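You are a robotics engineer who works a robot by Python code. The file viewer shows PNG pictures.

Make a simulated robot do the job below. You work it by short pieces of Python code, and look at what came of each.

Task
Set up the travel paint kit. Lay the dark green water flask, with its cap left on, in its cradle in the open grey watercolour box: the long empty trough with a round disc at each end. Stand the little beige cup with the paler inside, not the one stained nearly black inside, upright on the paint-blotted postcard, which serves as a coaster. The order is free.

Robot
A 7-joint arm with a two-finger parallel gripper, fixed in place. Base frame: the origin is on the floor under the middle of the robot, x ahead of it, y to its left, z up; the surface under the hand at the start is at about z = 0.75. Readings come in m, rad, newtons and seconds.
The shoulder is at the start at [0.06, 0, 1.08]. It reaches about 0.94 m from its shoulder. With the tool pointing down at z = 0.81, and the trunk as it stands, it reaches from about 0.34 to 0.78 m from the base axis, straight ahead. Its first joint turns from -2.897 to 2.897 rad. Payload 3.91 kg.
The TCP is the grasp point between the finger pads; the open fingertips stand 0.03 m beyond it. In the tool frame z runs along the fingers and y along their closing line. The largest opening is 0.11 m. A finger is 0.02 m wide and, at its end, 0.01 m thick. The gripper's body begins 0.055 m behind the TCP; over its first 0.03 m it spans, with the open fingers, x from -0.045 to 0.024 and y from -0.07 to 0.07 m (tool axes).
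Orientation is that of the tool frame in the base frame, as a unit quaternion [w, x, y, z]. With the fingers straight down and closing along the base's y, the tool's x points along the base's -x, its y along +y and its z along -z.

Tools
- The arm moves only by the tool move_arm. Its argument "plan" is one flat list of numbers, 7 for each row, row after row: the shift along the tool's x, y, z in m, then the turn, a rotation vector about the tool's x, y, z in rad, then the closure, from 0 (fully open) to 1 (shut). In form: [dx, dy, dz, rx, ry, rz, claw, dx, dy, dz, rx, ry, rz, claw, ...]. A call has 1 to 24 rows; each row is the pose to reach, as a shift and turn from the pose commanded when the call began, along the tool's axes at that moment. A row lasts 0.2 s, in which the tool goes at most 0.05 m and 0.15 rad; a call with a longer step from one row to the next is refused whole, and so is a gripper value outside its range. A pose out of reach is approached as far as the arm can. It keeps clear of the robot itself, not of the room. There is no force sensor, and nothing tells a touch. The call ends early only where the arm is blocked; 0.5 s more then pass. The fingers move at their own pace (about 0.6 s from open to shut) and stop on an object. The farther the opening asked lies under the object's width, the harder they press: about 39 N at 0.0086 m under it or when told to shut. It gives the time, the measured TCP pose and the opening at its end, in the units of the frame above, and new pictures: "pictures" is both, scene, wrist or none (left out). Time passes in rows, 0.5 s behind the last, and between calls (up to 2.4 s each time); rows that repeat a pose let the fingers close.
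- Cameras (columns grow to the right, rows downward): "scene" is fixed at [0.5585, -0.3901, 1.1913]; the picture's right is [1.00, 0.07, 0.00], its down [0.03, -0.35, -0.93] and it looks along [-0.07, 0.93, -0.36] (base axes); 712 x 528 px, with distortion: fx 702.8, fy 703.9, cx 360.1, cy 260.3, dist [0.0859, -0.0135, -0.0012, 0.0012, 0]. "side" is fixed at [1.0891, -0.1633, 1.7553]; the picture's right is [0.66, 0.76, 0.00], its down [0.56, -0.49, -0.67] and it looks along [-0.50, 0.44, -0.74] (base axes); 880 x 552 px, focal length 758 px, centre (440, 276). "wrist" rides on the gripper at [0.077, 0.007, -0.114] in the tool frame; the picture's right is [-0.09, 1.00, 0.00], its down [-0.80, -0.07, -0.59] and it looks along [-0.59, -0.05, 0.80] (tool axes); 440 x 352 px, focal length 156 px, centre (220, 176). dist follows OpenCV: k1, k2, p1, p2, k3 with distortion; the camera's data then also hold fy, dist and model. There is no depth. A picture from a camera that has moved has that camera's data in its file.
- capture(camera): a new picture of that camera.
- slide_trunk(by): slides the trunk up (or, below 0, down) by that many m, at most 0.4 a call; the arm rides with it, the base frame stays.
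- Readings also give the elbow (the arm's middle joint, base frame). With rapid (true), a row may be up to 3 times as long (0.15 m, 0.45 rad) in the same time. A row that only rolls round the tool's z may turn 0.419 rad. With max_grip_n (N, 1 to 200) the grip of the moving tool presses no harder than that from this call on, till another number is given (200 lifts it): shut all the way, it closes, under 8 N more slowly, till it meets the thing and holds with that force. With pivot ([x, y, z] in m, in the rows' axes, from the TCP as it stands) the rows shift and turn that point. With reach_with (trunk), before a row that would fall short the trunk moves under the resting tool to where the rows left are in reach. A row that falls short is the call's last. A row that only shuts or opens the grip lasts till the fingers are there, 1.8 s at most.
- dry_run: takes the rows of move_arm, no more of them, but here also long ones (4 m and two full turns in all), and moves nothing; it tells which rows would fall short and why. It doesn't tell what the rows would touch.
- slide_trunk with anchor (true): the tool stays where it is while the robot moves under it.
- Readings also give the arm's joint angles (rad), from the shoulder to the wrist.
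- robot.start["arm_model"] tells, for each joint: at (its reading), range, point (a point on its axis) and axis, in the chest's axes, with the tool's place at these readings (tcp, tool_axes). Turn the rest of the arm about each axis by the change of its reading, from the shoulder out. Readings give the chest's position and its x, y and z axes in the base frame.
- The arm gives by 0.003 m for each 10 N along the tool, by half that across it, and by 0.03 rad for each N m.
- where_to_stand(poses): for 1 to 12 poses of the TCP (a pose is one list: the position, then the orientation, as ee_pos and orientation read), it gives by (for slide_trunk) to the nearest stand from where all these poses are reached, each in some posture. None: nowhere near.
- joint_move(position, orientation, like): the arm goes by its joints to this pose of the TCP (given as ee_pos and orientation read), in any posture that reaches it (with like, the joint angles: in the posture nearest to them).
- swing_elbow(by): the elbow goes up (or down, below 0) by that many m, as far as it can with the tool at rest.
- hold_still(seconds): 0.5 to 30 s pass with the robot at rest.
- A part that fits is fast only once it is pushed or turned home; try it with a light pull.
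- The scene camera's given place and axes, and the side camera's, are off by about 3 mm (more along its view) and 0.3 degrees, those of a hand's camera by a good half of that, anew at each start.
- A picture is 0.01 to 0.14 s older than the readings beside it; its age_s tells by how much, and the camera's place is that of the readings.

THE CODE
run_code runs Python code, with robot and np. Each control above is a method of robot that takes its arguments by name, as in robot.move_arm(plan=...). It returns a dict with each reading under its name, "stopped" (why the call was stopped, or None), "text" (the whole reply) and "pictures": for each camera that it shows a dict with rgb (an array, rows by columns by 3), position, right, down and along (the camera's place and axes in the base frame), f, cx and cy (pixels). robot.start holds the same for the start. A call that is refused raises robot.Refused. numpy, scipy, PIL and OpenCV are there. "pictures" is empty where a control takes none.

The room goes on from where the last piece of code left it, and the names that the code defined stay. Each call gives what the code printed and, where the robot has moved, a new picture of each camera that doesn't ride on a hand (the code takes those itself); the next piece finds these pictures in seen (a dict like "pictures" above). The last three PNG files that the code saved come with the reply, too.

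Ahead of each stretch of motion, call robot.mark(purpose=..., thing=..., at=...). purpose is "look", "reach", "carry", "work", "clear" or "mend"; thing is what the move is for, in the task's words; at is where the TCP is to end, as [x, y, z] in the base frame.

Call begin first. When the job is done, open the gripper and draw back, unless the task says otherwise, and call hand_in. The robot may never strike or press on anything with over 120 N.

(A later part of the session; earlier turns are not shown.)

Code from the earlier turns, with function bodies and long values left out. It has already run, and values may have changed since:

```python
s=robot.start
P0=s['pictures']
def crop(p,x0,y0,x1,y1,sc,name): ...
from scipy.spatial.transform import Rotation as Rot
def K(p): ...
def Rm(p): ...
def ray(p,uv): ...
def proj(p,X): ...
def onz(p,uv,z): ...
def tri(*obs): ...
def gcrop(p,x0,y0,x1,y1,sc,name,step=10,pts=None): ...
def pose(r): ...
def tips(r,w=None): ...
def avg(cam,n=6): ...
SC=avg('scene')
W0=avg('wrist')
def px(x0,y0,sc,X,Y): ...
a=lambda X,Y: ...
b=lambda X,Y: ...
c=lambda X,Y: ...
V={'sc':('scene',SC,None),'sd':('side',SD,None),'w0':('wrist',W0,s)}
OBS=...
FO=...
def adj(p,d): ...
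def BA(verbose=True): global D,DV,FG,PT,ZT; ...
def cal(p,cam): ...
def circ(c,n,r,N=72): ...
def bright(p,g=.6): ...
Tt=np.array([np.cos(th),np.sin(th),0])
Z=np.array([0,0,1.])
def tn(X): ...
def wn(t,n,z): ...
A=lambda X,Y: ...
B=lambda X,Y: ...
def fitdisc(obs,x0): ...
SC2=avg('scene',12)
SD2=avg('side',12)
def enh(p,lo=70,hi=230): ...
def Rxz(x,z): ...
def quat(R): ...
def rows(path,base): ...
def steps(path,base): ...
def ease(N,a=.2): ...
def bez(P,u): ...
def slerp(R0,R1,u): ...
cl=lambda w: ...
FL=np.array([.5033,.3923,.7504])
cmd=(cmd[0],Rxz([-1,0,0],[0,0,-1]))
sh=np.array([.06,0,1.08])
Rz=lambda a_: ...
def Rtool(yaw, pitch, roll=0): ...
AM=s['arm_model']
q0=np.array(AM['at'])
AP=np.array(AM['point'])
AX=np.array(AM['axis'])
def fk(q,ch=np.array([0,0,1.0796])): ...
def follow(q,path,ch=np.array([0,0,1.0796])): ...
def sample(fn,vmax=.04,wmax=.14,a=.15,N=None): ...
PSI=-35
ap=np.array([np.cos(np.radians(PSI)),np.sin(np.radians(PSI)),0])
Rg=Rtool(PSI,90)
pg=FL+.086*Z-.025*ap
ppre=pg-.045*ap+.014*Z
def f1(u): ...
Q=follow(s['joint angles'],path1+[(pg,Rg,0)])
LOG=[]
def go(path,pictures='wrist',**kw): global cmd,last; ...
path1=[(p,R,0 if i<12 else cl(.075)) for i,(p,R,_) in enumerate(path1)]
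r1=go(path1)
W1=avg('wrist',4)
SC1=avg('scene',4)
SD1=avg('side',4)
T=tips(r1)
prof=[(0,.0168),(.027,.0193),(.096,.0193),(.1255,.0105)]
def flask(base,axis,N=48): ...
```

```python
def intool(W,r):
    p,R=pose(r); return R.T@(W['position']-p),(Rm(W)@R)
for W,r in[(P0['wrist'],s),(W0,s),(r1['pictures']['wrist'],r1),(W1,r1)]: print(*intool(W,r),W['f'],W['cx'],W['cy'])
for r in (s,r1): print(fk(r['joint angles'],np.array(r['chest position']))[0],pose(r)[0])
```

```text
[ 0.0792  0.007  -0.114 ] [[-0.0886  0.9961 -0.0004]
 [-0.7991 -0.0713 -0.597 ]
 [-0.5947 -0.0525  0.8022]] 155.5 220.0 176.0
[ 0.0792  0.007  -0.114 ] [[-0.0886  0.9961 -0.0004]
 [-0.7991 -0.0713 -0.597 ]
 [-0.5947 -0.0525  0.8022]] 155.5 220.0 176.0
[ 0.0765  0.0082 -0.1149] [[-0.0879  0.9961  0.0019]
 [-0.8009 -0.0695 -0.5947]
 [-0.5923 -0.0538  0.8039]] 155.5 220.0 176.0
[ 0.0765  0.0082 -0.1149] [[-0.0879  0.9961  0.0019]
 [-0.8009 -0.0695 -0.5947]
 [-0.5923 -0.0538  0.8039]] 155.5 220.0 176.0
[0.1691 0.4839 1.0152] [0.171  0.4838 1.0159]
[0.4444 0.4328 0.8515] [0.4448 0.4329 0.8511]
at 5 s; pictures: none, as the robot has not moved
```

```python
CT=np.array([.0772,.0074,-.1143]); CR=Rm({'right':[-.0883,.9961,.0005],'down':[-.80,-.0705,-.596],'along':[-.5935,-.053,.803]})
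def best(r,W):
    p1,R1=pose(r); p2,R2,_,_=fk(r['joint angles'],np.array(r['chest position']))
    R3=Rm(W).T@CR; p3=W['position']-R3@CT
    R=Rot.from_matrix([R1,R2,R3]).mean().as_matrix(); p=.25*p1+.35*p2+.4*p3
    print('sources',p1-p,p2-p,p3-p)
    rb={'ee_pos':p,'orientation':quat(R),'width':r['width']}
    Wb=dict(W); Wb['position']=p+R@CT; Wb['right'],Wb['down'],Wb['along']=CR@R.T
    return rb,Wb
sb,W0b=best(s,W0); r1b,W1b=best(r1,W1)
V['w0']=('wrist',W0b,sb); V['w1']=('wrist',W1b,r1b)
FO=[(v,sb,*rest) for v,_,*rest in FO[:18]]
a=lambda X,Y:px(270,245,11,X,Y); b=lambda X,Y:px(415,225,13,X,Y); c=lambda X,Y:px(95,95,7,X,Y)
# tool y points to the robot's side (left in fixed pictures, right in the wrist picture)
FO+=[('sc',r1b,1,1,0,a(440,560)),('sc',r1b,1,1,1,a(378,590)),('sc',r1b,-1,1,0,a(422,712)),('sc',r1b,-1,1,1,a(364,738)),
('sd',r1b,1,1,1,b(217,466)),('sd',r1b,1,1,0,b(299,462)),('sd',r1b,-1,1,1,b(220,548)),('sd',r1b,-1,1,0,b(299,544)),
('sd',r1b,1,-1,0,b(897,414)),('sd',r1b,1,-1,1,b(980,408)),('sd',r1b,-1,-1,0,b(895,494)),('sd',r1b,-1,-1,1,b(975,489)),
('w1',r1b,1,-1,0,c(599,371)),('w1',r1b,1,-1,1,c(536,375)),('w1',r1b,-1,-1,0,c(623,485)),('w1',r1b,1,1,0,c(1129,327)),('w1',r1b,1,1,1,c(1194,322)),('w1',r1b,-1,1,0,c(1120,447))]
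OBS['cap'][1]['w1']=c(847,86); OBS['cup'][1]['w1']=c(156,595)
OBS['fbase']=(1,{'sc':(355.5,371.0),'sd':(462.7,317.5),'w1':c(897,615)})
BA()
for k in ['cap','fbase','cup','tabL far','tabL near','lidwall far','lidwall near']: print(k,PT[k],tn(PT[k]))
print(r1b['ee_pos']-cmd[0],Rot.from_matrix(pose(r1b)[1]@cmd[1].T).as_rotvec())
FL=np.r_[(PT['cap'][:2]+PT['fbase'][:2])/2,ZT]
gcrop(bright(W1,.8),95,95,275,205,7,'c.png',pts=proj(cal(W1b,'wrist'),np.vstack([tips(r1b),flask(FL,Z),circ(PT['cup'],Z,.019)])))
```

```text
sources [0.0014 0.0001 0.0003] [-0.0005  0.0002 -0.0004] [-0.0005 -0.0002  0.0001]
sources [0.0005 0.0002 0.0001] [0.0001 0.     0.0004] [-0.0004 -0.0001 -0.0004]
  finger sc -1 -1 1 [-0.9028  0.1488]
  finger sd -1 -1 1 [-0.8588 -0.0316]
  finger w1 1 -1 1 [-0.8573  0.2387]
  finger w1 1 1 0 [-0.8126  0.2467]
cost 19.306403118377066 {'scene': array([ 0.0022, -0.0008,  0.0006, -0.006 , -0.0064, -0.0002]), 'side': array([ 0.0004, -0.0002, -0.0007, -0.0008,  0.0024, -0.0005]), 'wrist': array([ 0.0011, -0.0001,  0.0018,  0.0007, -0.0038,  0.0001])} table 0.7504653386607103 finger [0.0097 0.0098 0.0296]
cap [0.5026 0.3918 0.8757] [-0.0897  0.631   0.8757]
fbase [0.5031 0.3923 0.7505] [-0.0898  0.6316  0.7505]
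cup [0.5941 0.5291 0.7794] [-0.1632  0.7786  0.7794]
tabL far [0.6781 0.2701 0.7945] [0.1032 0.7226 0.7945]
tabL near [0.6847 0.2579 0.7954] [0.1171 0.7222 0.7954]
lidwall far [0.6379 0.323  0.7868] [0.0373 0.714  0.7868]
lidwall near [0.7101 0.1977 0.7873] [0.182  0.7143 0.7873]
[-0.0016  0.0003  0.0006] [ 0.001  -0.0023  0.0039]
at 5 s; pictures: c.png
```

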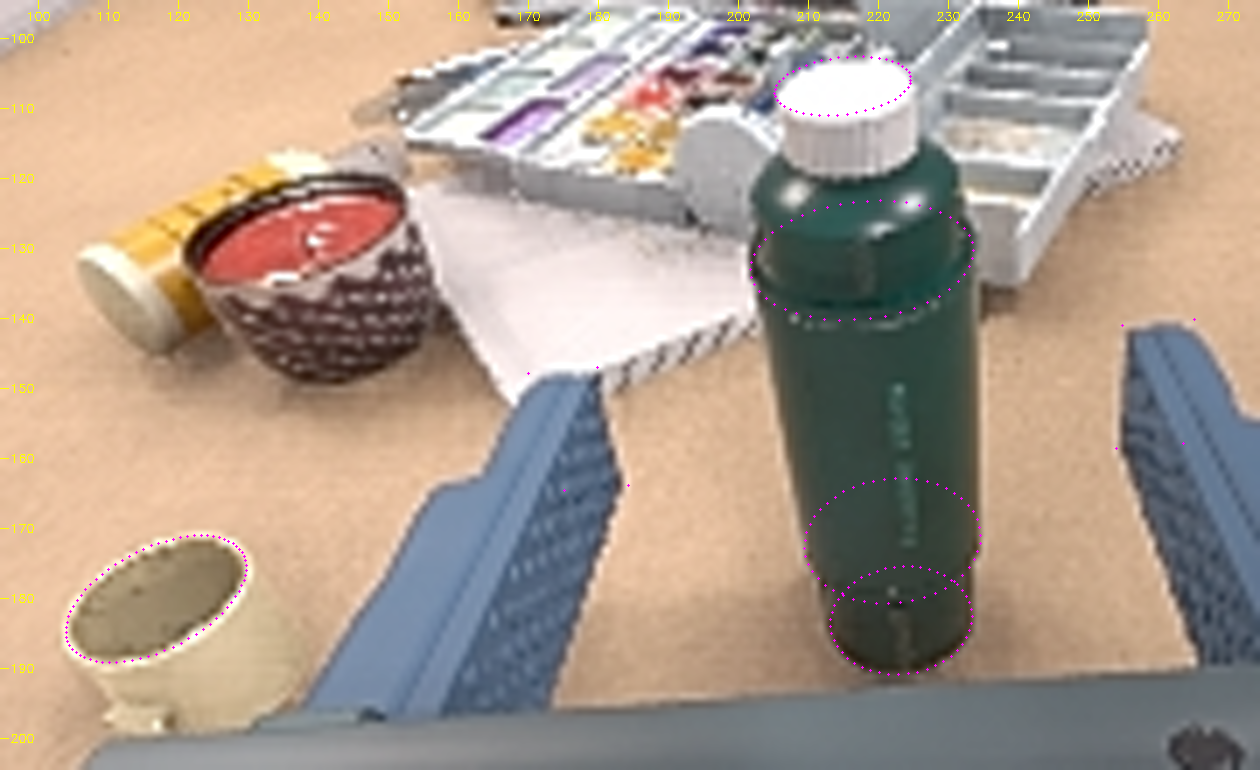

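```python
cmd=(cmd[0]+np.array([-.0015,.0002,.0003]),cmd[1])
pg=FL+.0862*Z-.0245*ap
c0=cmd
path=[(bez([c0[0],pg-.02*ap,pg],u),slerp(c0[1],Rg,min(1,u*1.25)),cl(.075)) for u in ease(6,.3)]
path+=[(pg,Rg,cl(.075)),(pg,Rg,1)]
robot.mark(purpose='reach',thing='dark green water flask',at=[float(v) for v in pg])
r2=go(path,max_grip_n=28)
W2=avg('wrist',4);SC_2=avg('scene',4);SD_2=avg('side',4)
r2b,W2b=best(r2,W2); T=np.vstack([tips(r2b),flask(FL,Z,24)])
gcrop(bright(SC_2),300,265,400,385,8,'a.png',pts=proj(cal(SC_2,'scene'),T))
gcrop(bright(SD_2),425,245,505,335,10,'b.png',pts=proj(cal(SD_2,'side'),T))
gcrop(bright(W2,.8),150,90,290,205,7,'c.png',pts=proj(cal(W2b,'wrist'),T))
```

```text
clock: 8.8
ee_pos: [0.4846, 0.4074, 0.8365]
orientation: [0.213, 0.673, -0.213, 0.675]
width: 0.0384
joint angles: [-1.197, 1.365, -0.133, 1.272, -1.326, 1.564, -0.52]
elbow: [0.2011, 0.3528, 1.1206]
joints allow a turn about the tool's z of: [4.189, -2.443]
trunk travel left (down, up): [-0.525, 0.085]
chest position: [-0.0004, 0.0003, 1.0797]
chest axes: [[1.0, 0.0001, 0.0], [-0.0001, 1.0, -0.0003], [0.0, 0.0003, 1.0]]
stopped None err [ 0.0018  0.0013 -0.0002] [-0.0009 -0.0027 -0.0013]
sources [0.     0.0015 0.0003] [-0.0002  0.0001  0.0001] [ 0.0002 -0.0011 -0.0003]
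at 9 s; pictures: scene, side, a.png, b.png, c.png
```

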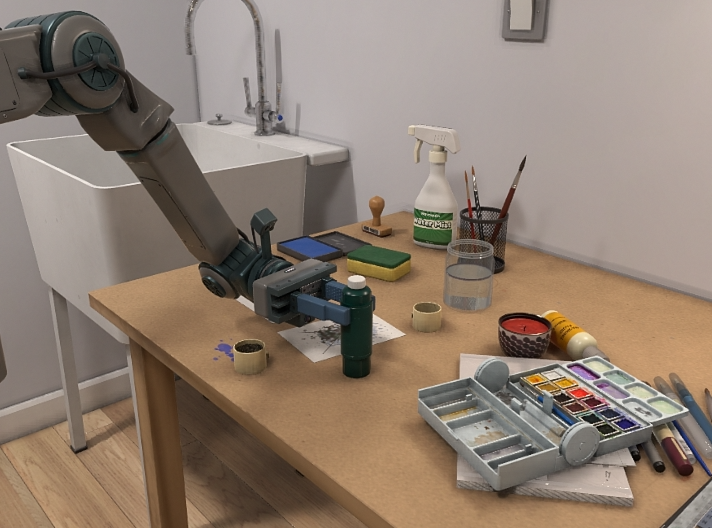

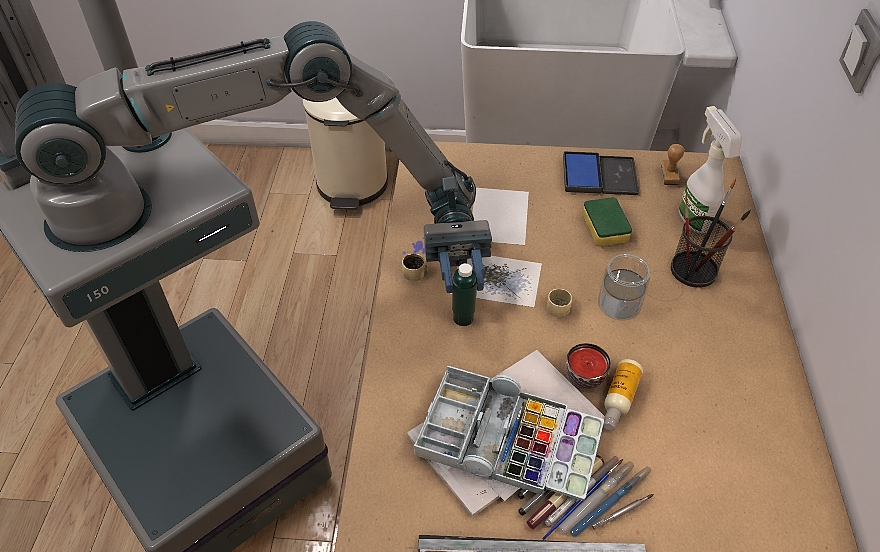

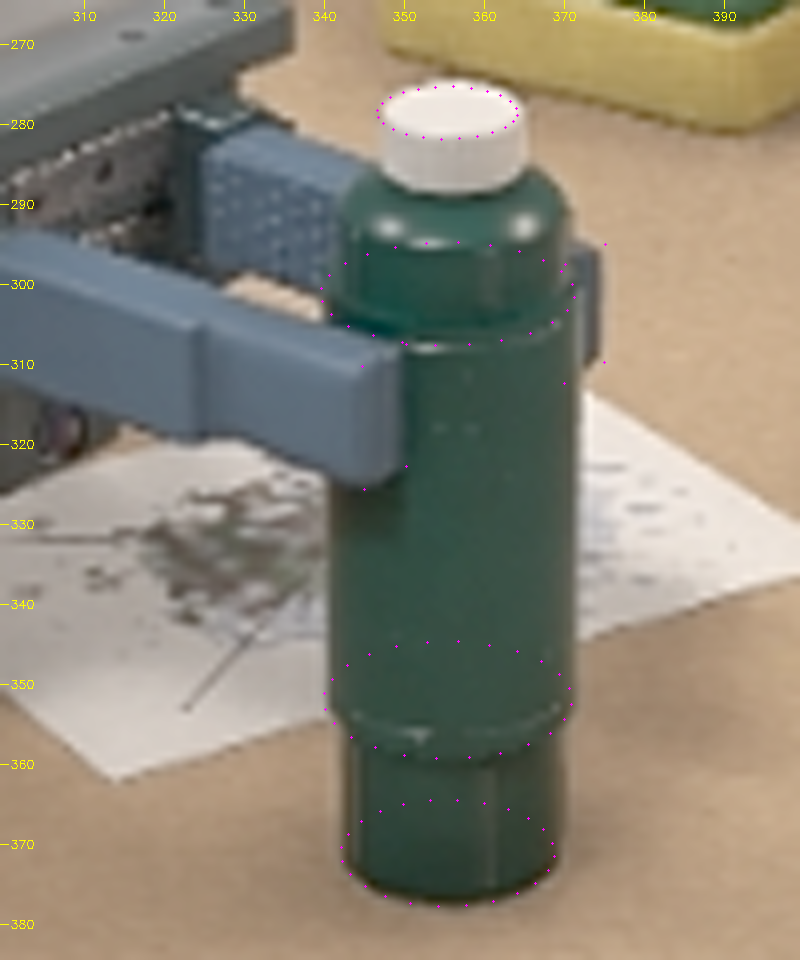

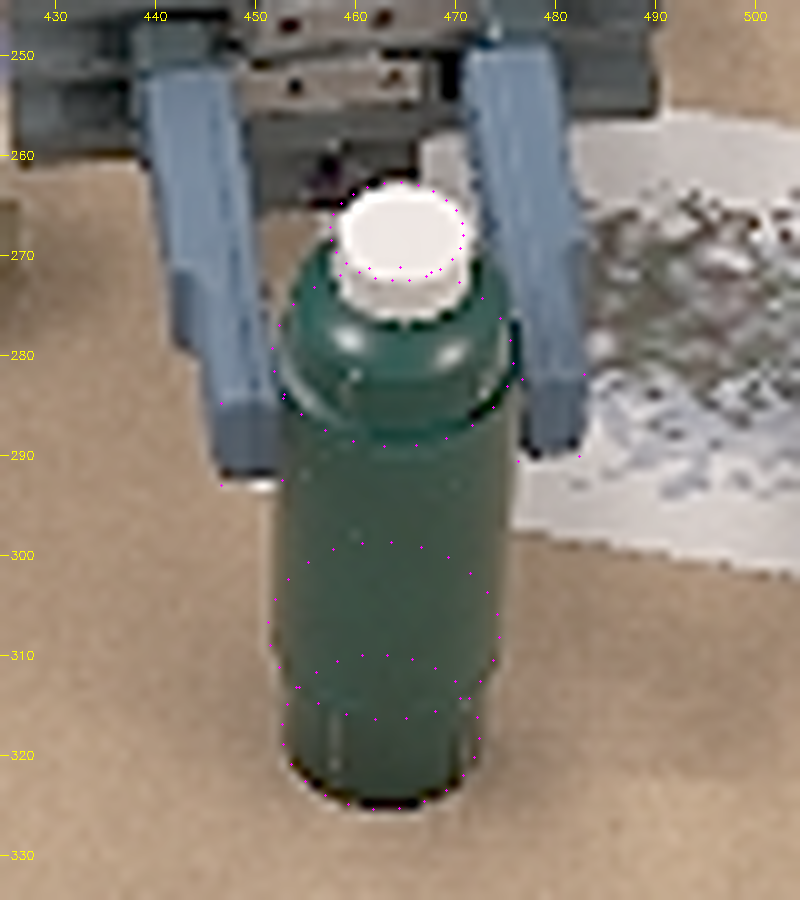

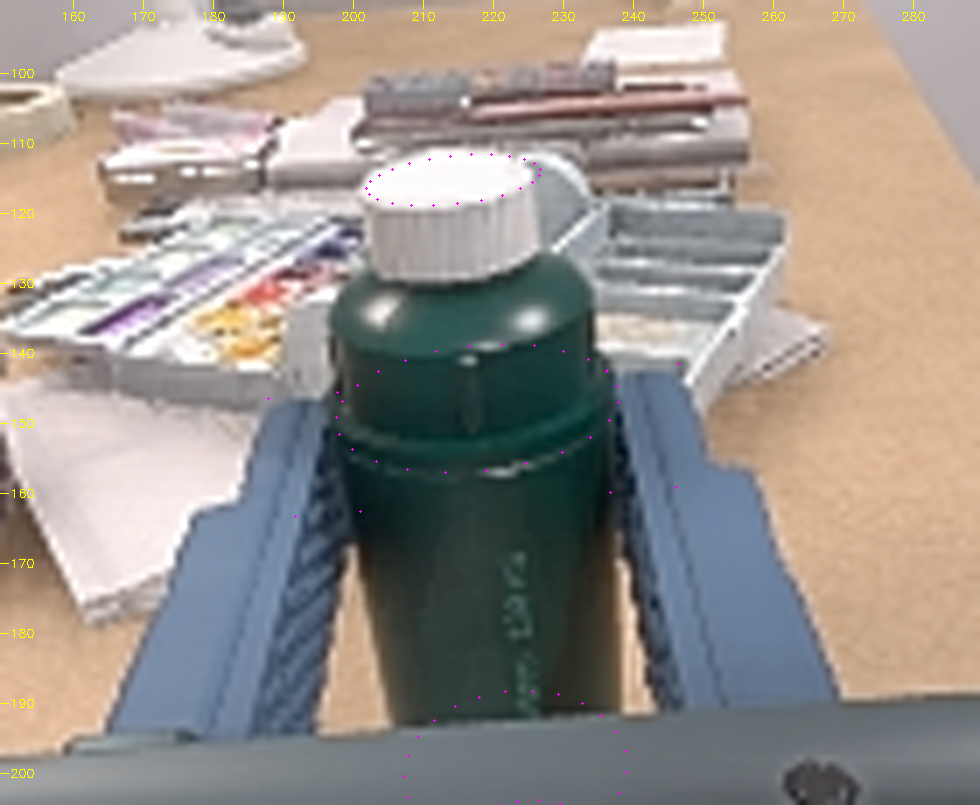

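```python
p2,R2=pose(r2b)
fb=R2.T@(FL-p2); fa=R2.T@Z; print('flask base in tool',fb,'axis',fa)
fb[1]=0; 
GC=fb+fa*.0627; GC[1]=0   # flask middle in the tool frame
print(GC)
ROLL=-5
Rp=Rtool(-60.15,0,ROLL)
def tcp_for(mid,R): return np.array(mid)-R@GC
phov=tcp_for(wn(.1102,.7424,.834),Rp)
c0=cmd
g0=c0[0]+c0[1]@[0,0,GC[2]]; g1=phov+Rp@[0,0,GC[2]]
def f2(u):
    v=np.clip((u-.08)/.84,0,1); v=v*v*(3-2*v)*.5+.5*v
    R=Rtool(PSI+(-60.15-PSI)*v,90*(1-v),ROLL*v**3)
    g=bez([g0,g0+[0,0,.11],(g0+g1)/2+[-.02,-.02,.09],g1+[-.01,0,.09],g1],u)
    return g-R@[0,0,GC[2]],R,1
path2=sample(f2,vmax=.03,wmax=.125,a=.2); print(len(path2),steps(path2,cmd).max(0))
Q=follow(r2['joint angles'],path2)
for (p,R,_),q in zip(path2,Q):
    fl=flask(p+R@fb,R@fa); print(p,'low',fl[fl[:,2].argmin()],round(np.linalg.norm(p-.205*R[:,2]-sh),3),q.round(2))
print(robot.dry_run(plan=rows(path2,cmd))['text'])
```

```text
flask base in tool [-0.0858  0.0009  0.0226] axis [ 1.     -0.0008  0.004 ]
[-0.0231  0.      0.0229]
22 [0.0199 0.1022]
[0.483  0.4059 0.8445] low [0.5169 0.3864 0.7587] 0.628 [-1.2   1.34 -0.13  1.29 -1.33  1.56 -0.52]
[0.4844 0.4045 0.859 ] low [0.5183 0.3849 0.7731] 0.622 [-1.2   1.31 -0.13  1.32 -1.33  1.56 -0.53]
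[0.4887 0.4005 0.8769] low [0.5186 0.3791 0.7899] 0.614 [-1.19  1.25 -0.13  1.37 -1.33  1.54 -0.54]
[0.4968 0.3936 0.8938] low [0.5206 0.3756 0.8042] 0.606 [-1.15  1.18 -0.11  1.4  -1.31  1.49 -0.57]
[0.5072 0.3849 0.9069] low [0.5241 0.3716 0.8148] 0.6 [-1.11  1.11 -0.08  1.43 -1.28  1.44 -0.61]
[0.5189 0.3757 0.9163] low [0.5284 0.3676 0.8227] 0.597 [-1.05  1.06 -0.05  1.45 -1.24  1.39 -0.65]
[0.5313 0.3663 0.9232] low [0.5334 0.3636 0.8288] 0.597 [-1.    1.01 -0.02  1.45 -1.2   1.33 -0.7 ]
[0.5442 0.3567 0.9283] low [0.5405 0.3614 0.834 ] 0.598 [-0.93  0.97  0.01  1.44 -1.15  1.29 -0.76]
[0.5576 0.3471 0.9318] low [0.5467 0.3576 0.8386] 0.601 [-0.87  0.95  0.04  1.43 -1.1   1.24 -0.82]
[0.5712 0.3376 0.9341] low [0.5551 0.3555 0.8428] 0.606 [-0.8   0.93  0.07  1.41 -1.04  1.2  -0.88]
[0.5852 0.328  0.9352] low [0.5625 0.3519 0.8467] 0.612 [-0.73  0.92  0.11  1.38 -0.98  1.17 -0.96]
[0.5993 0.3186 0.9353] low [0.5722 0.3497 0.8503] 0.62 [-0.66  0.92  0.15  1.34 -0.91  1.15 -1.03]
[0.6137 0.3093 0.9342] low [0.5826 0.3476 0.8536] 0.629 [-0.58  0.92  0.19  1.29 -0.84  1.14 -1.11]
[0.6281 0.3001 0.932 ] low [0.5937 0.3453 0.8565] 0.64 [-0.51  0.94  0.23  1.23 -0.77  1.15 -1.18]
[0.6427 0.2911 0.9284] low [0.6037 0.3415 0.8587] 0.651 [-0.44  0.97  0.28  1.16 -0.7   1.16 -1.26]
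[0.6573 0.2824 0.9233] low [0.616  0.339  0.8599] 0.664 [-0.38  1.01  0.32  1.09 -0.63  1.18 -1.33]
[0.6717 0.274  0.9162] low [0.6287 0.3363 0.8595] 0.677 [-0.33  1.07  0.36  1.   -0.57  1.21 -1.4 ]
[0.6859 0.2663 0.9062] low [0.6417 0.3335 0.8567] 0.691 [-0.28  1.13  0.4   0.89 -0.51  1.26 -1.47]
[0.6984 0.2599 0.8931] low [0.6673 0.3077 0.8487] 0.705 [-0.25  1.21  0.43  0.77 -0.47  1.31 -1.52]
[0.7068 0.2562 0.8784] low [0.7095 0.2461 0.8362] 0.713 [-0.24  1.27  0.45  0.68 -0.45  1.34 -1.56]
[0.7108 0.255  0.8645] low [0.7135 0.2449 0.8223] 0.717 [-0.25  1.31  0.44  0.64 -0.45  1.34 -1.57]
[0.712  0.2549 0.8568] low [0.7147 0.2448 0.8146] 0.718 [-0.25  1.33  0.44  0.62 -0.45  1.34 -1.58]
every row is in reach
at 9 s; pictures: scene, side
```

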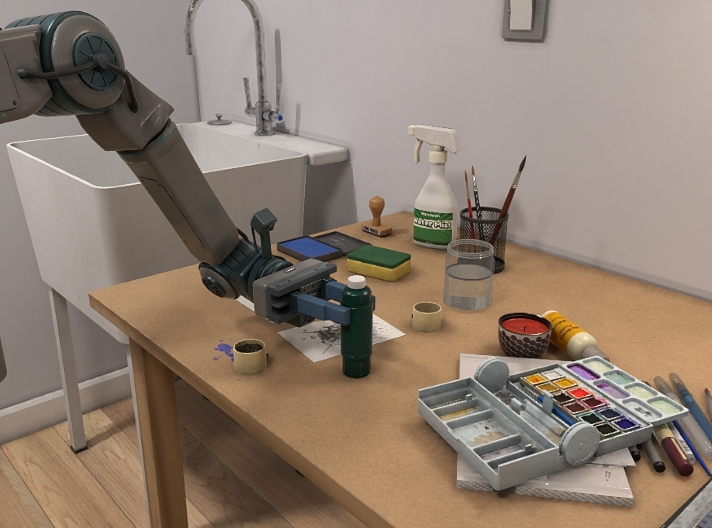

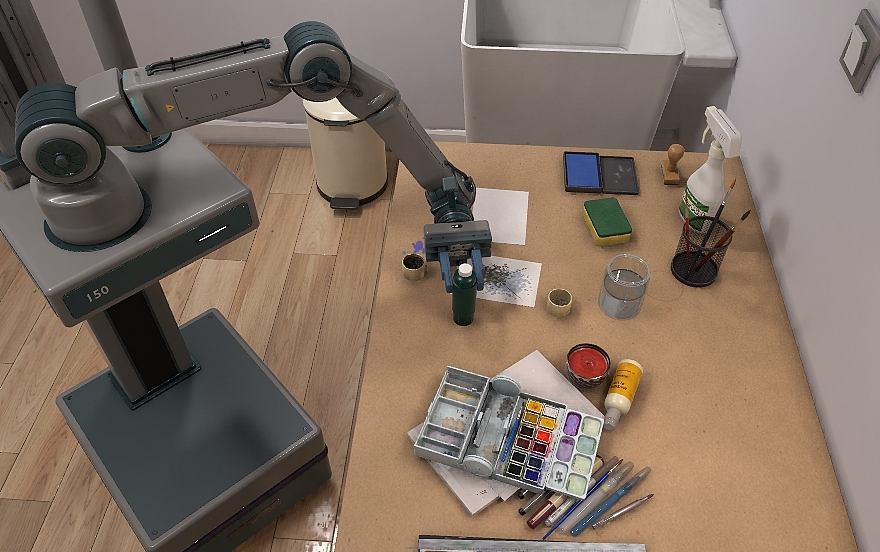

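```python
robot.mark(purpose='carry',thing='dark green water flask',at=[float(v) for v in tcp_for(wn(.1102,.7424,.792),Rp)])
r3=go(path2)
W3=avg('wrist',4);SC3=avg('scene',6);SD3=avg('side',6)
r3b,W3b=best(r3,W3); p3,R3=pose(r3b)
print('mid',tn(p3+R3@GC),'axis',tn(R3@fa))
boxpts=np.array([wn(t,n,z) for t,n,z in [(.0374,.714,.787),(.182,.714,.787),(.1032,.7225,.795),(.1171,.7225,.795),(.1032,.762,.795),(.1171,.762,.795),(.0412,.8376,.7775),(.1822,.8376,.777),(.038,.647,.788),(.182,.647,.787)]])
discs=np.vstack([circ(wn(.0431,.743,.7832),Tt,.0215,36),circ(wn(.1775,.743,.7825),Tt,.0215,36)])
T=np.vstack([tips(r3b),flask(p3+R3@fb,R3@fa,24),boxpts,discs])
gcrop(bright(SC3,.8),455,300,625,480,6,'a.png',pts=proj(cal(SC3,'scene'),T))
gcrop(bright(SD3,.8),430,350,560,490,8,'b.png',pts=proj(cal(SD3,'side'),T))
gcrop(W3,120,50,320,205,6,'c.png',pts=proj(cal(W3b,'wrist'),T))
```

```text
clock: 13.7
ee_pos: [0.7113, 0.2555, 0.8559]
orientation: [0.039, 0.864, -0.502, -0.021]
width: 0.0
joint angles: [-0.257, 1.321, 0.424, 0.628, -0.438, 1.333, -1.574]
elbow: [0.4197, 0.1117, 1.1397]
joints allow a turn about the tool's z of: [4.887, -1.571]
trunk travel left (down, up): [-0.525, 0.085]
chest position: [-0.0004, 0.0001, 1.0796]
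chest axes: [[1.0, 0.0, 0.0], [0.0, 1.0, -0.0001], [0.0, 0.0001, 1.0]]
stopped None err [-0.0007  0.0006 -0.0009] [-0.0031 -0.0003 -0.0028]
sources [-0.0001 -0.0005 -0.0007] [-0.0005  0.0001  0.0004] [0.0005 0.0002 0.0001]
mid [0.109  0.7424 0.8337] axis [ 1.     -0.0014 -0.0004]
at 14 s; pictures: scene, side, a.png, b.png, c.png
```

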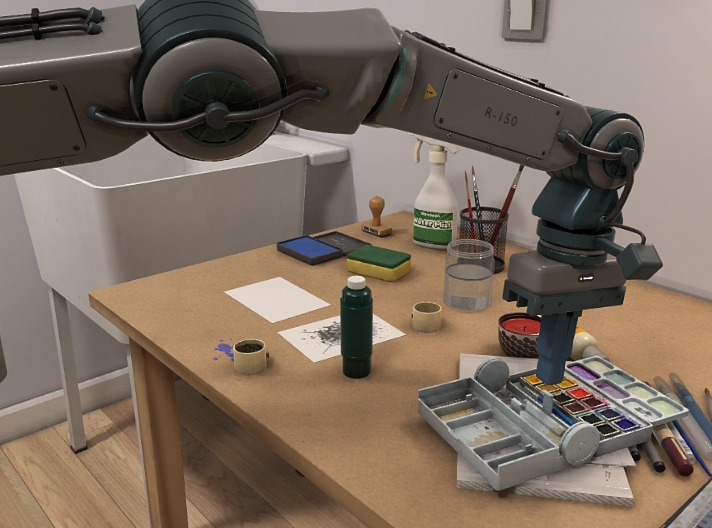

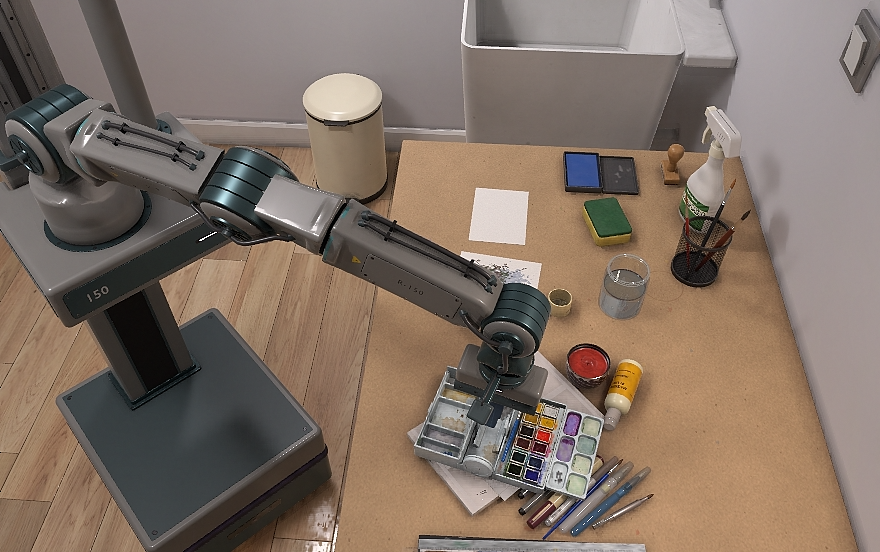

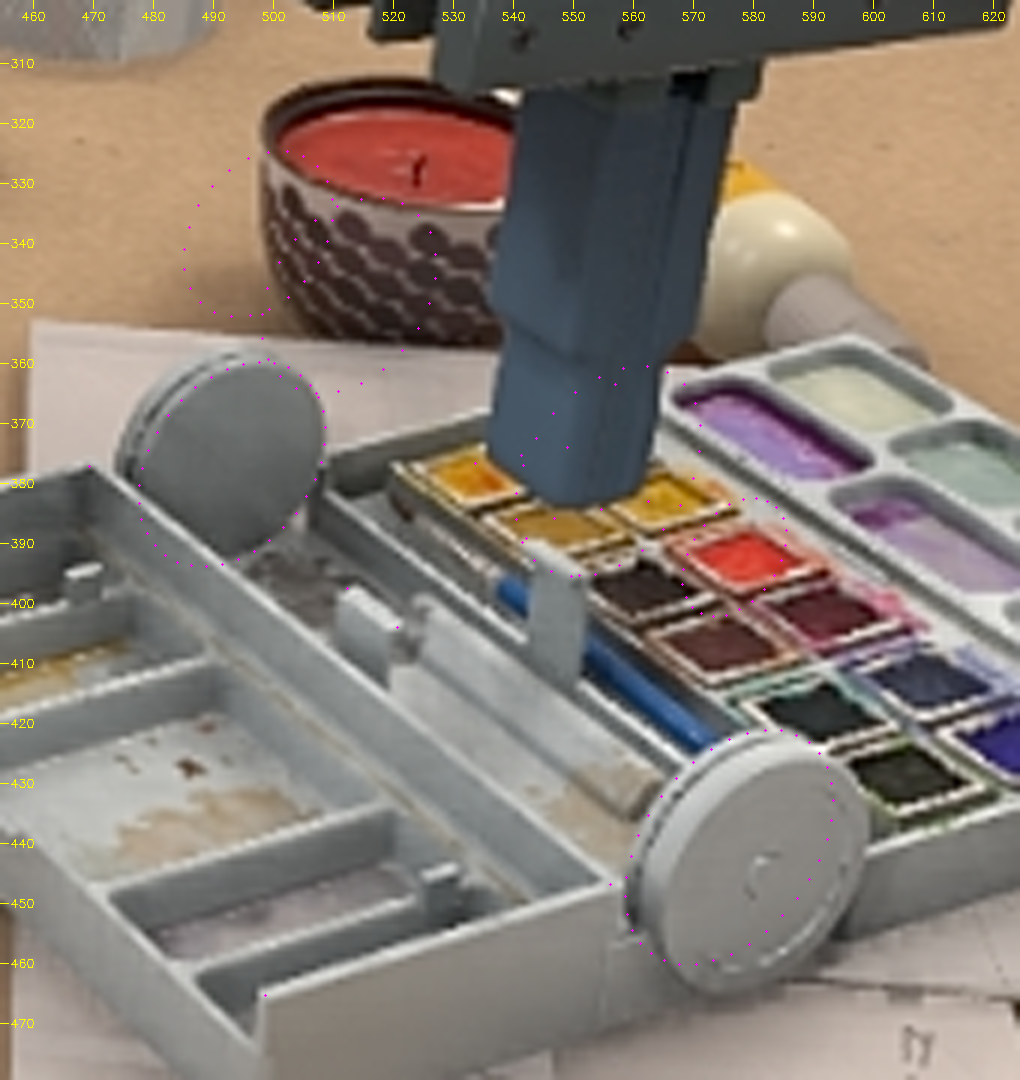

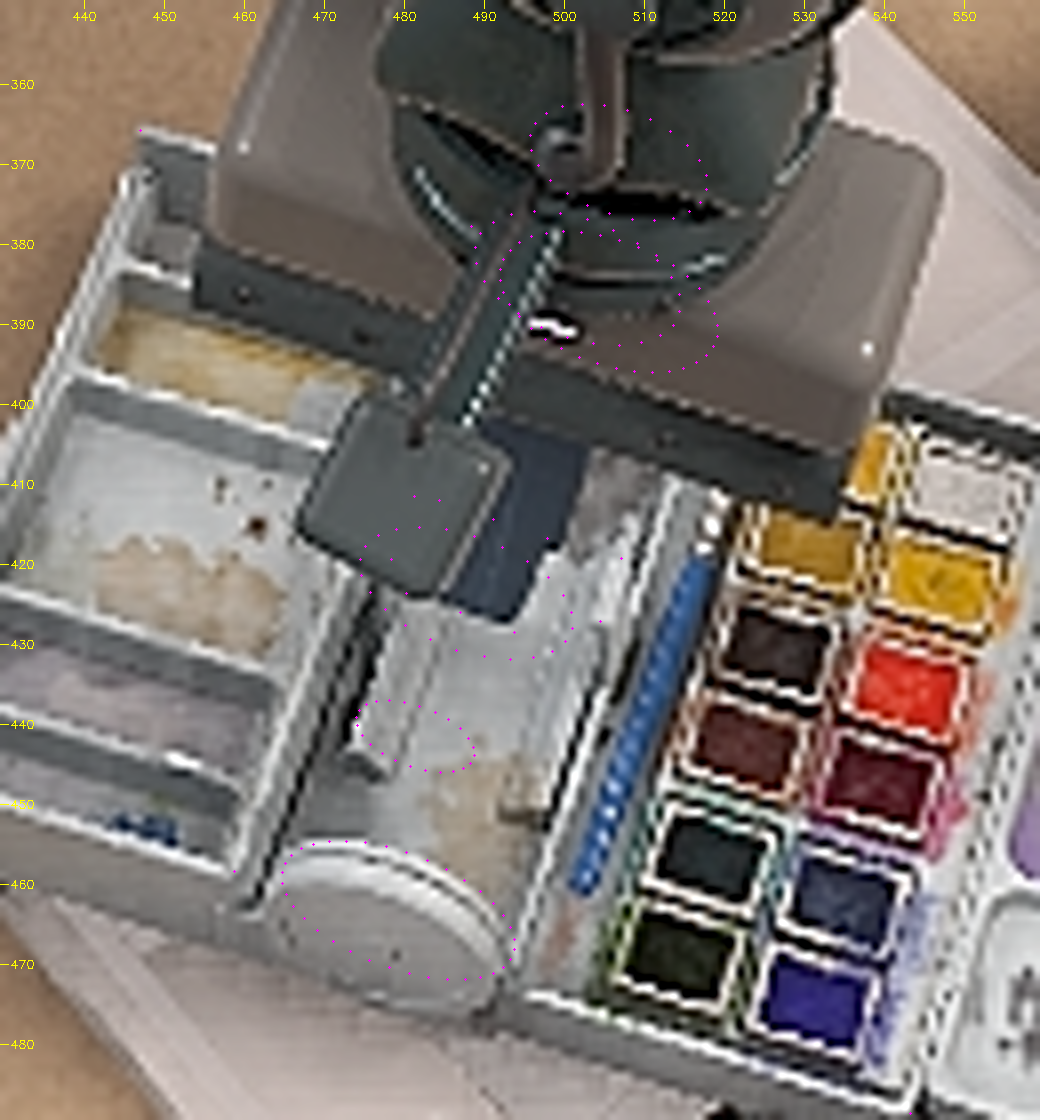

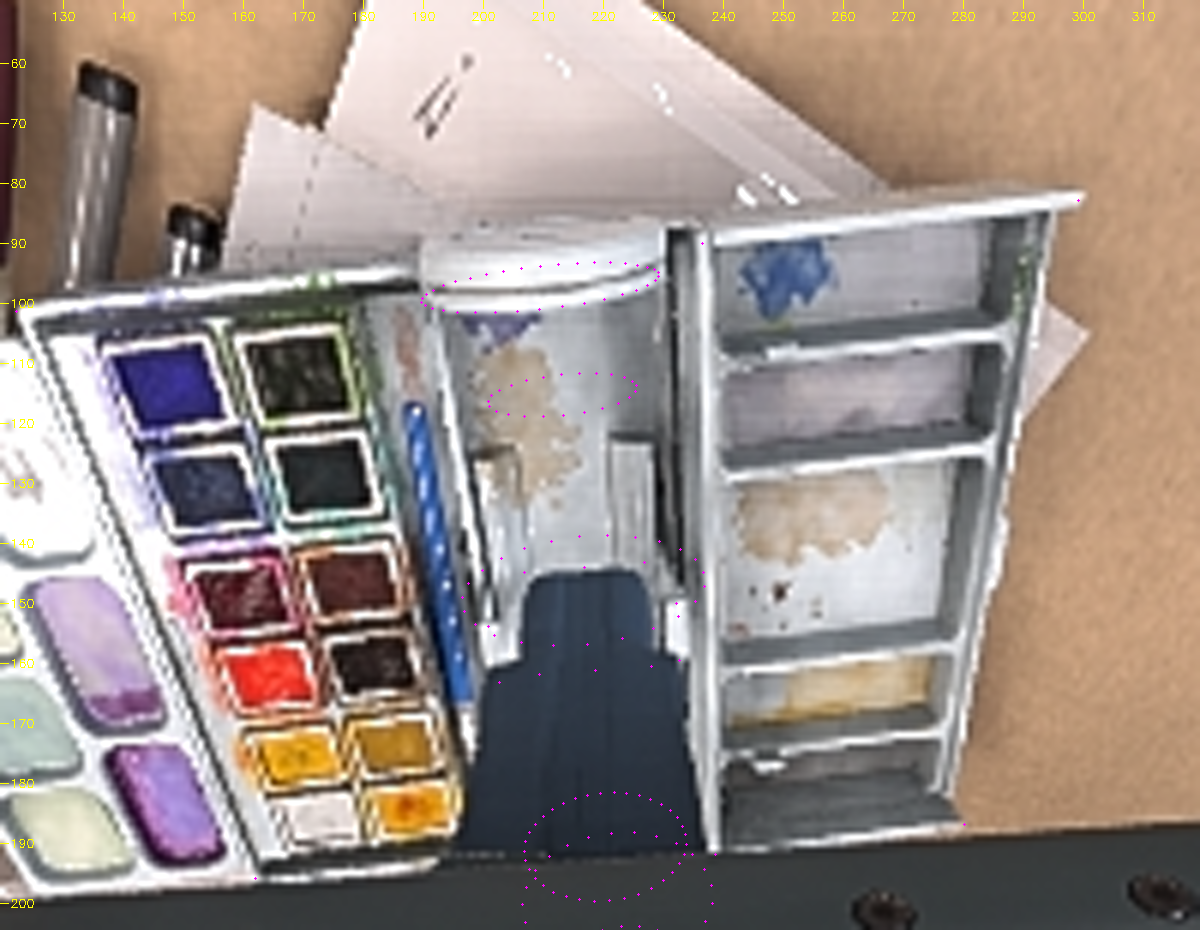

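```python
T=flask(FL,Z,24)
gcrop(bright(SC3),300,265,400,385,8,'a.png',pts=proj(cal(SC3,'scene'),T))
both=np.hstack([bright(SC)[265:385,330:385],bright(SC_2)[265:385,330:385],bright(SC3)[265:385,330:385]])
gcrop(both,0,0,165,120,8,'b.png')
print(r2['text']); print({k:v for k,v in r3.items() if k not in('pictures','text')})
```

```text
clock: 8.8
ee_pos: [0.4846, 0.4074, 0.8365]
orientation: [0.213, 0.673, -0.213, 0.675]
width: 0.0384
joint angles: [-1.197, 1.365, -0.133, 1.272, -1.326, 1.564, -0.52]
elbow: [0.2011, 0.3528, 1.1206]
joints allow a turn about the tool's z of: [4.189, -2.443]
trunk travel left (down, up): [-0.525, 0.085]
chest position: [-0.0004, 0.0003, 1.0797]
chest axes: [[1.0, 0.0001, 0.0], [-0.0001, 1.0, -0.0003], [0.0, 0.0003, 1.0]]
{'stopped': None, 'clock': 13.7, 'ee_pos': [0.7113, 0.2555, 0.8559], 'orientation': [0.039, 0.864, -0.502, -0.021], 'width': 0.0, 'joint angles': [-0.257, 1.321, 0.424, 0.628, -0.438, 1.333, -1.574], 'elbow': [0.4197, 0.1117, 1.1397], "joints allow a turn about the tool's z of": [4.887, -1.571], 'trunk travel left (down, up)': [-0.525, 0.085], 'chest position': [-0.0004, 0.0001, 1.0796], 'chest axes': [[1.0, 0.0, 0.0], [0.0, 1.0, -0.0001], [0.0, 0.0001, 1.0]]}
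at 14 s; pictures: a.png, b.png
```

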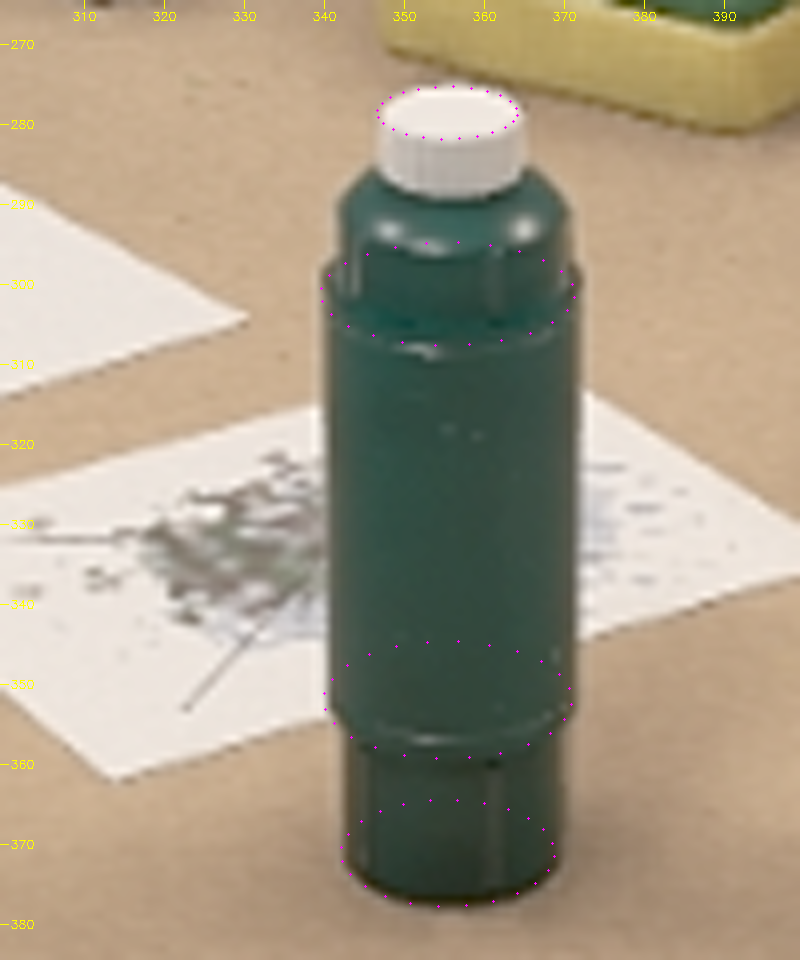

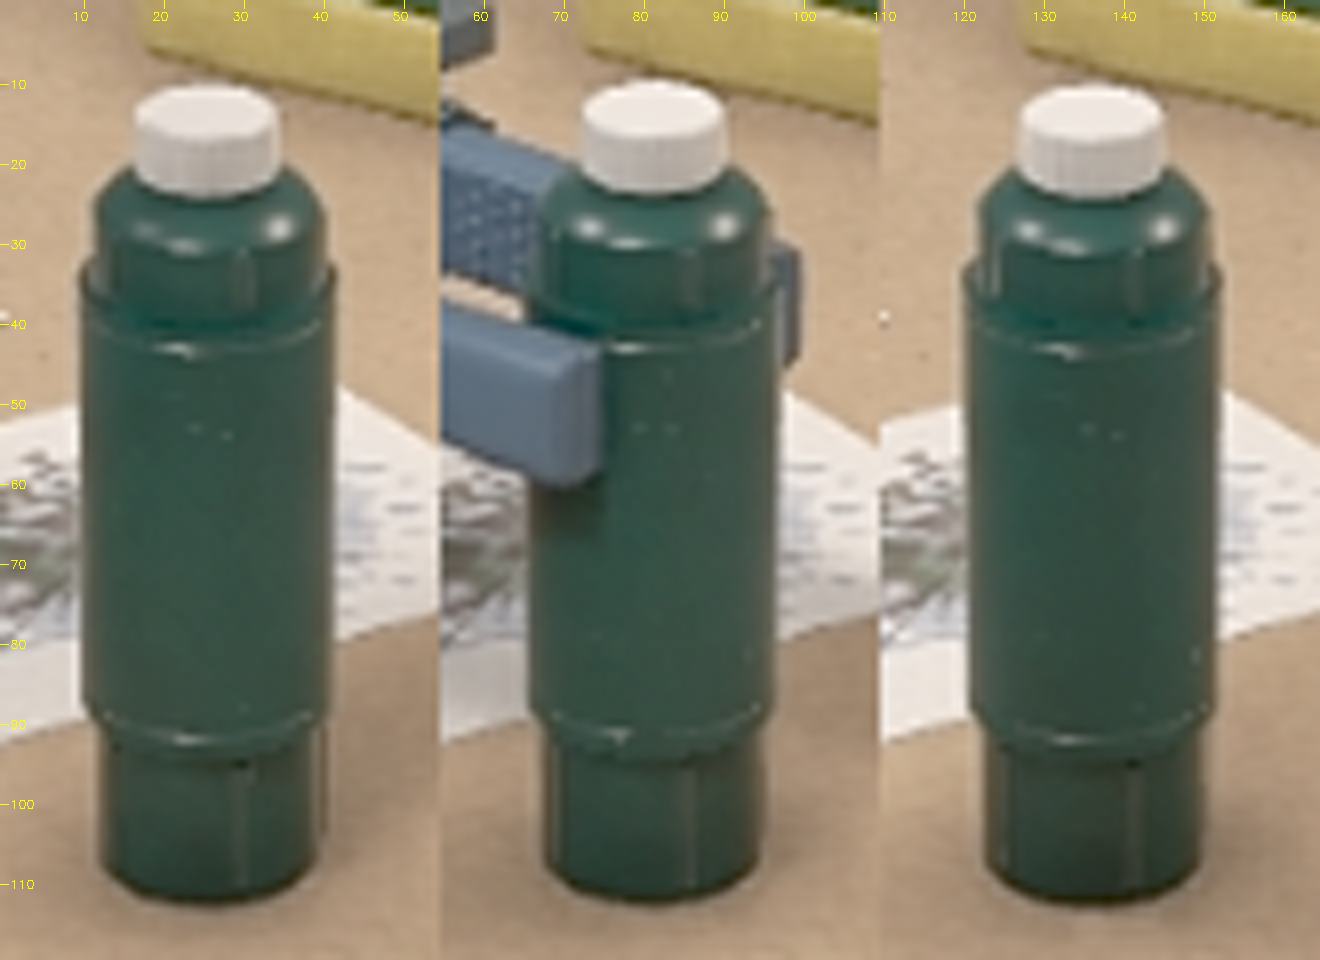

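```python
W3=avg('wrist',10); r3b,W3b=best(r3,W3)
gcrop(enh(W3,90,255),180,80,250,175,12,'a.png',step=5)
gcrop(W3,115,70,310,200,6,'b.png')
```

```text
sources [-0.0001 -0.0005 -0.0007] [-0.0005  0.0001  0.0004] [0.0005 0.0002 0.0001]
at 14 s; pictures: a.png, b.png
```

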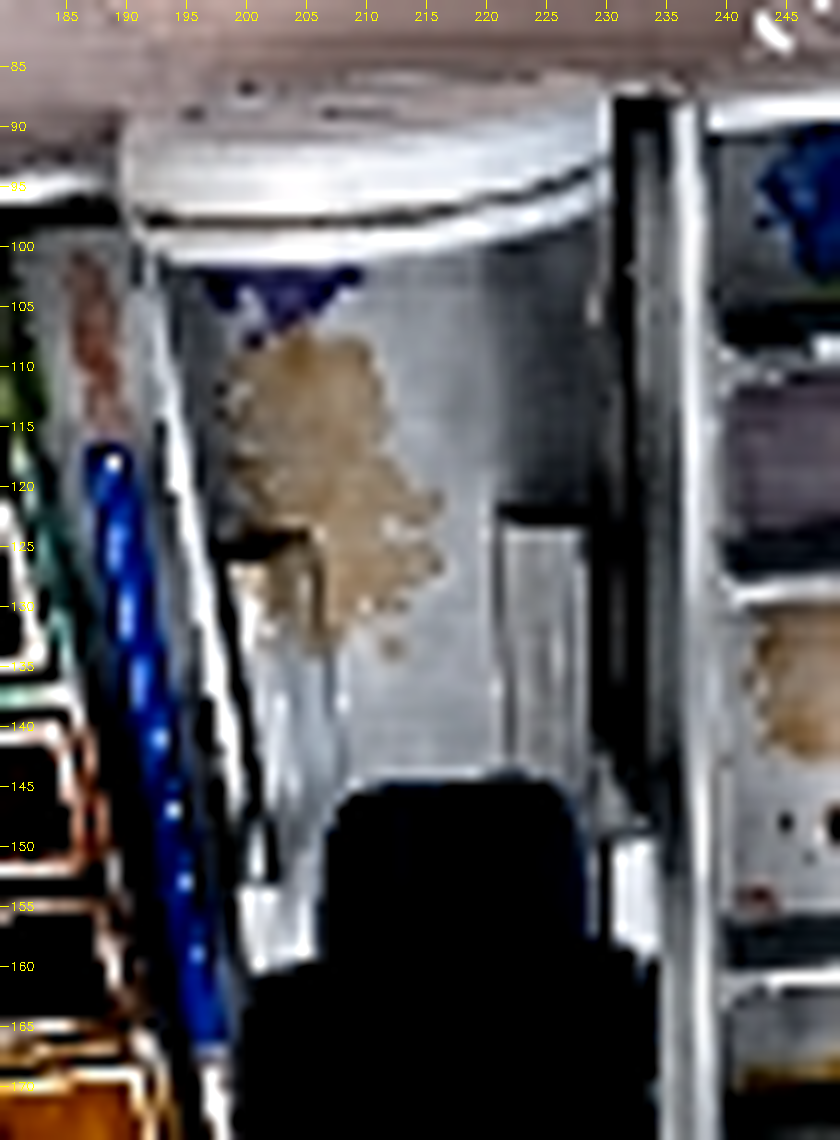

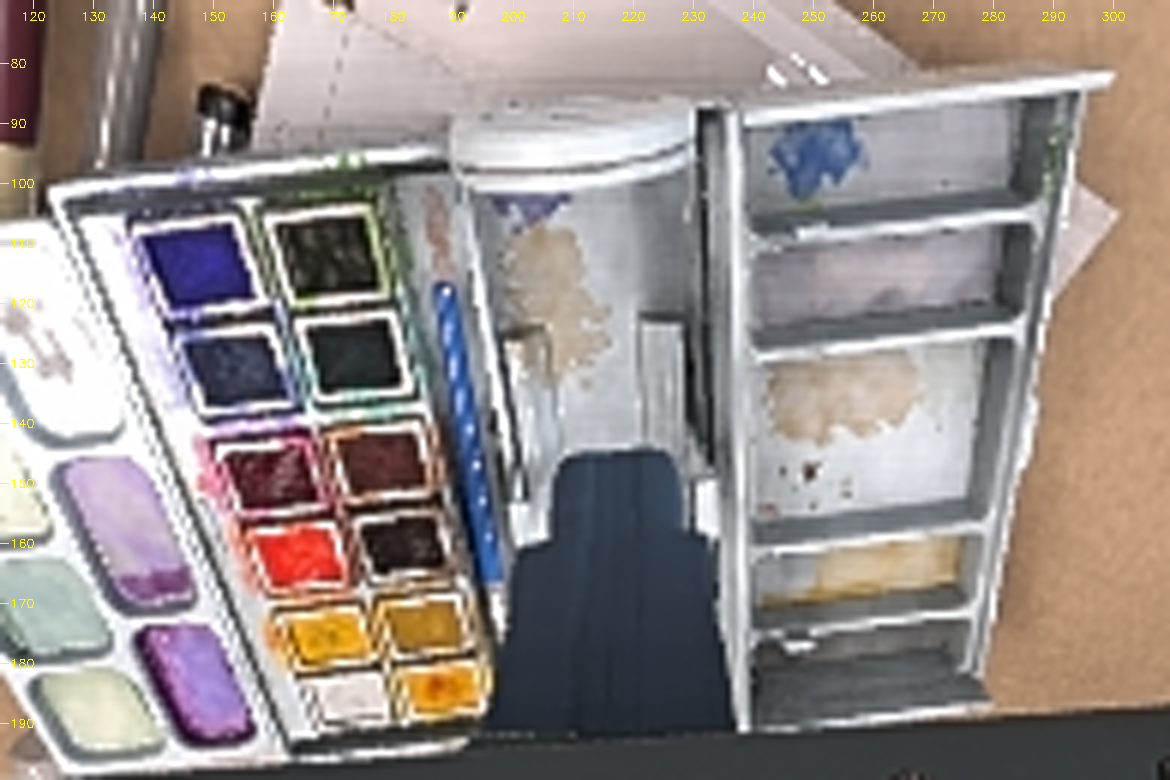

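```python
a=lambda X,Y:px(180,80,12,X,Y); b=lambda X,Y:px(115,70,6,X,Y)
V['w3']=('wrist',W3b,r3b)
OBS['spot'][1]['w3']=b(810,471); OBS['peg1'][1]['w3']=b(797,646); OBS['peg2'][1]['w3']=b(812,232)
OBS['red'][1]['w3']=b(300,557); OBS['blue'][1]['w3']=b(197,266); OBS['lidwall near'][1]['w3']=b(733,117)
OBS['lidwall far'][1]['w3']=b(741,730); OBS['pan near right'][1]['w3']=b(53,187)
OBS['tabL near'][1]['w3']=a(636,841); OBS['tabL far'][1]['w3']=a(640,948)
OBS['floor dot']=(0,{'sc':px(500,380,16,695,826),'sd':px(465,395,16,398,761),'w3':a(392,646)})
OBS['brush end']=(0,{'sd':px(435,360,9,610,908),'w3':a(111,458)})
BA()
for k in ['spot','peg1','peg2','red','blue','lidwall near','lidwall far','pan near right','tabL near','tabL far','floor dot','brush end','cap','cup']: print(k,tn(PT[k]))
W3c=adj(cal(W3b,'wrist'),DV['w3']); print(DV['w3'])
zt=PT['tabL near'][2]
for nm,q in [('tabL inner',(614,845)),('tabL outer',(658,840)),('tabR outer',(240,888)),('tabR inner',(283,886))]: print(nm,tn(onz(W3c,a(*q),zt)))
zf=PT['floor dot'][2]
for nm,q in [('railL in',(500,600)),('railR in',(320,600)),('railL end',(540,523)),('railR end',(285,553))]: print(nm,tn(onz(W3c,a(*q),zf)))
print('disc inner top',tn(onz(W3c,a(340,263),.8045)),'disc sides',tn(onz(W3c,a(122,180),.783)),tn(onz(W3c,a(612,150),.783)))
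print('pan wall',tn(onz(W3c,a(190,520),.772)),'lid wall',tn(onz(W3c,a(688,520),.787)),tn(onz(W3c,a(710,520),.787)))
SDc=cal(SD2,'side');SCc=cal(SC2,'scene')
for nm,q in [('tabL outer',(193,400)),('tabL inner',(248,402)),('tabR inner',(617,522)),('tabR outer',(668,527))]: print(nm,tn(onz(SDc,px(465,395,16,*q),zt)))
```

```text
finger sc -1 -1 1 [-0.9633  0.1508]
  finger w0 1 -1 0 [ 0.916  -0.4331]
  finger sd -1 -1 1 [-0.8146 -0.061 ]
  finger w1 1 -1 1 [-0.8176  0.1823]
  finger w1 1 1 0 [-0.9178  0.2468]
cost 27.122453463693468 {'scene': array([ 0.0025, -0.0004,  0.0008, -0.0063, -0.0059, -0.0012]), 'side': array([-0.0003,  0.0003, -0.0008, -0.0013,  0.0019, -0.0005]), 'wrist': array([ 0.001 ,  0.0002,  0.0012,  0.0003, -0.0044,  0.0005])} table 0.7503611148241639 finger [0.0097 0.0099 0.0293]
spot [0.1013 0.6924 0.7655]
peg1 [0.0595 0.6979 0.7806]
peg2 [0.1606 0.6977 0.7804]
red [0.0998 0.8178 0.7743]
blue [0.166  0.8171 0.7739]
lidwall near [0.1825 0.7138 0.7874]
lidwall far [0.0369 0.7142 0.786 ]
pan near right [0.1822 0.8372 0.7767]
tabL near [0.117  0.722  0.7951]
tabL far [0.1035 0.7222 0.7944]
floor dot [0.1291 0.7445 0.7629]
brush end [0.155  0.7712 0.7692]
cap [-0.0897  0.6309  0.8757]
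cup [-0.1636  0.7786  0.7792]
[ 0.0001  0.0003 -0.0002  0.0005 -0.0004  0.0003]
tabL inner [0.117  0.7243 0.7951]
tabL outer [0.117  0.7196 0.7951]
tabR outer [0.1173 0.7637 0.7951]
tabR inner [0.1169 0.7593 0.7951]
railL in [0.1329 0.7319 0.7629]
railR in [0.1353 0.7522 0.7629]
railL end [0.141  0.7268 0.7629]
railR end [0.141  0.7553 0.7629]
disc inner top [0.1772 0.7454 0.8045] disc sides [0.182  0.7638 0.783 ] [0.18   0.7198 0.783 ]
pan wall [0.1485 0.7642 0.772 ] lid wall [0.1473 0.7143 0.787 ] [0.1471 0.7121 0.787 ]
tabL outer [0.1182 0.7199 0.7951]
tabL inner [0.1168 0.7246 0.7951]
tabR inner [0.1177 0.7598 0.7951]
tabR outer [0.1167 0.7643 0.7951]
at 14 s; pictures: none, as the robot has not moved
```

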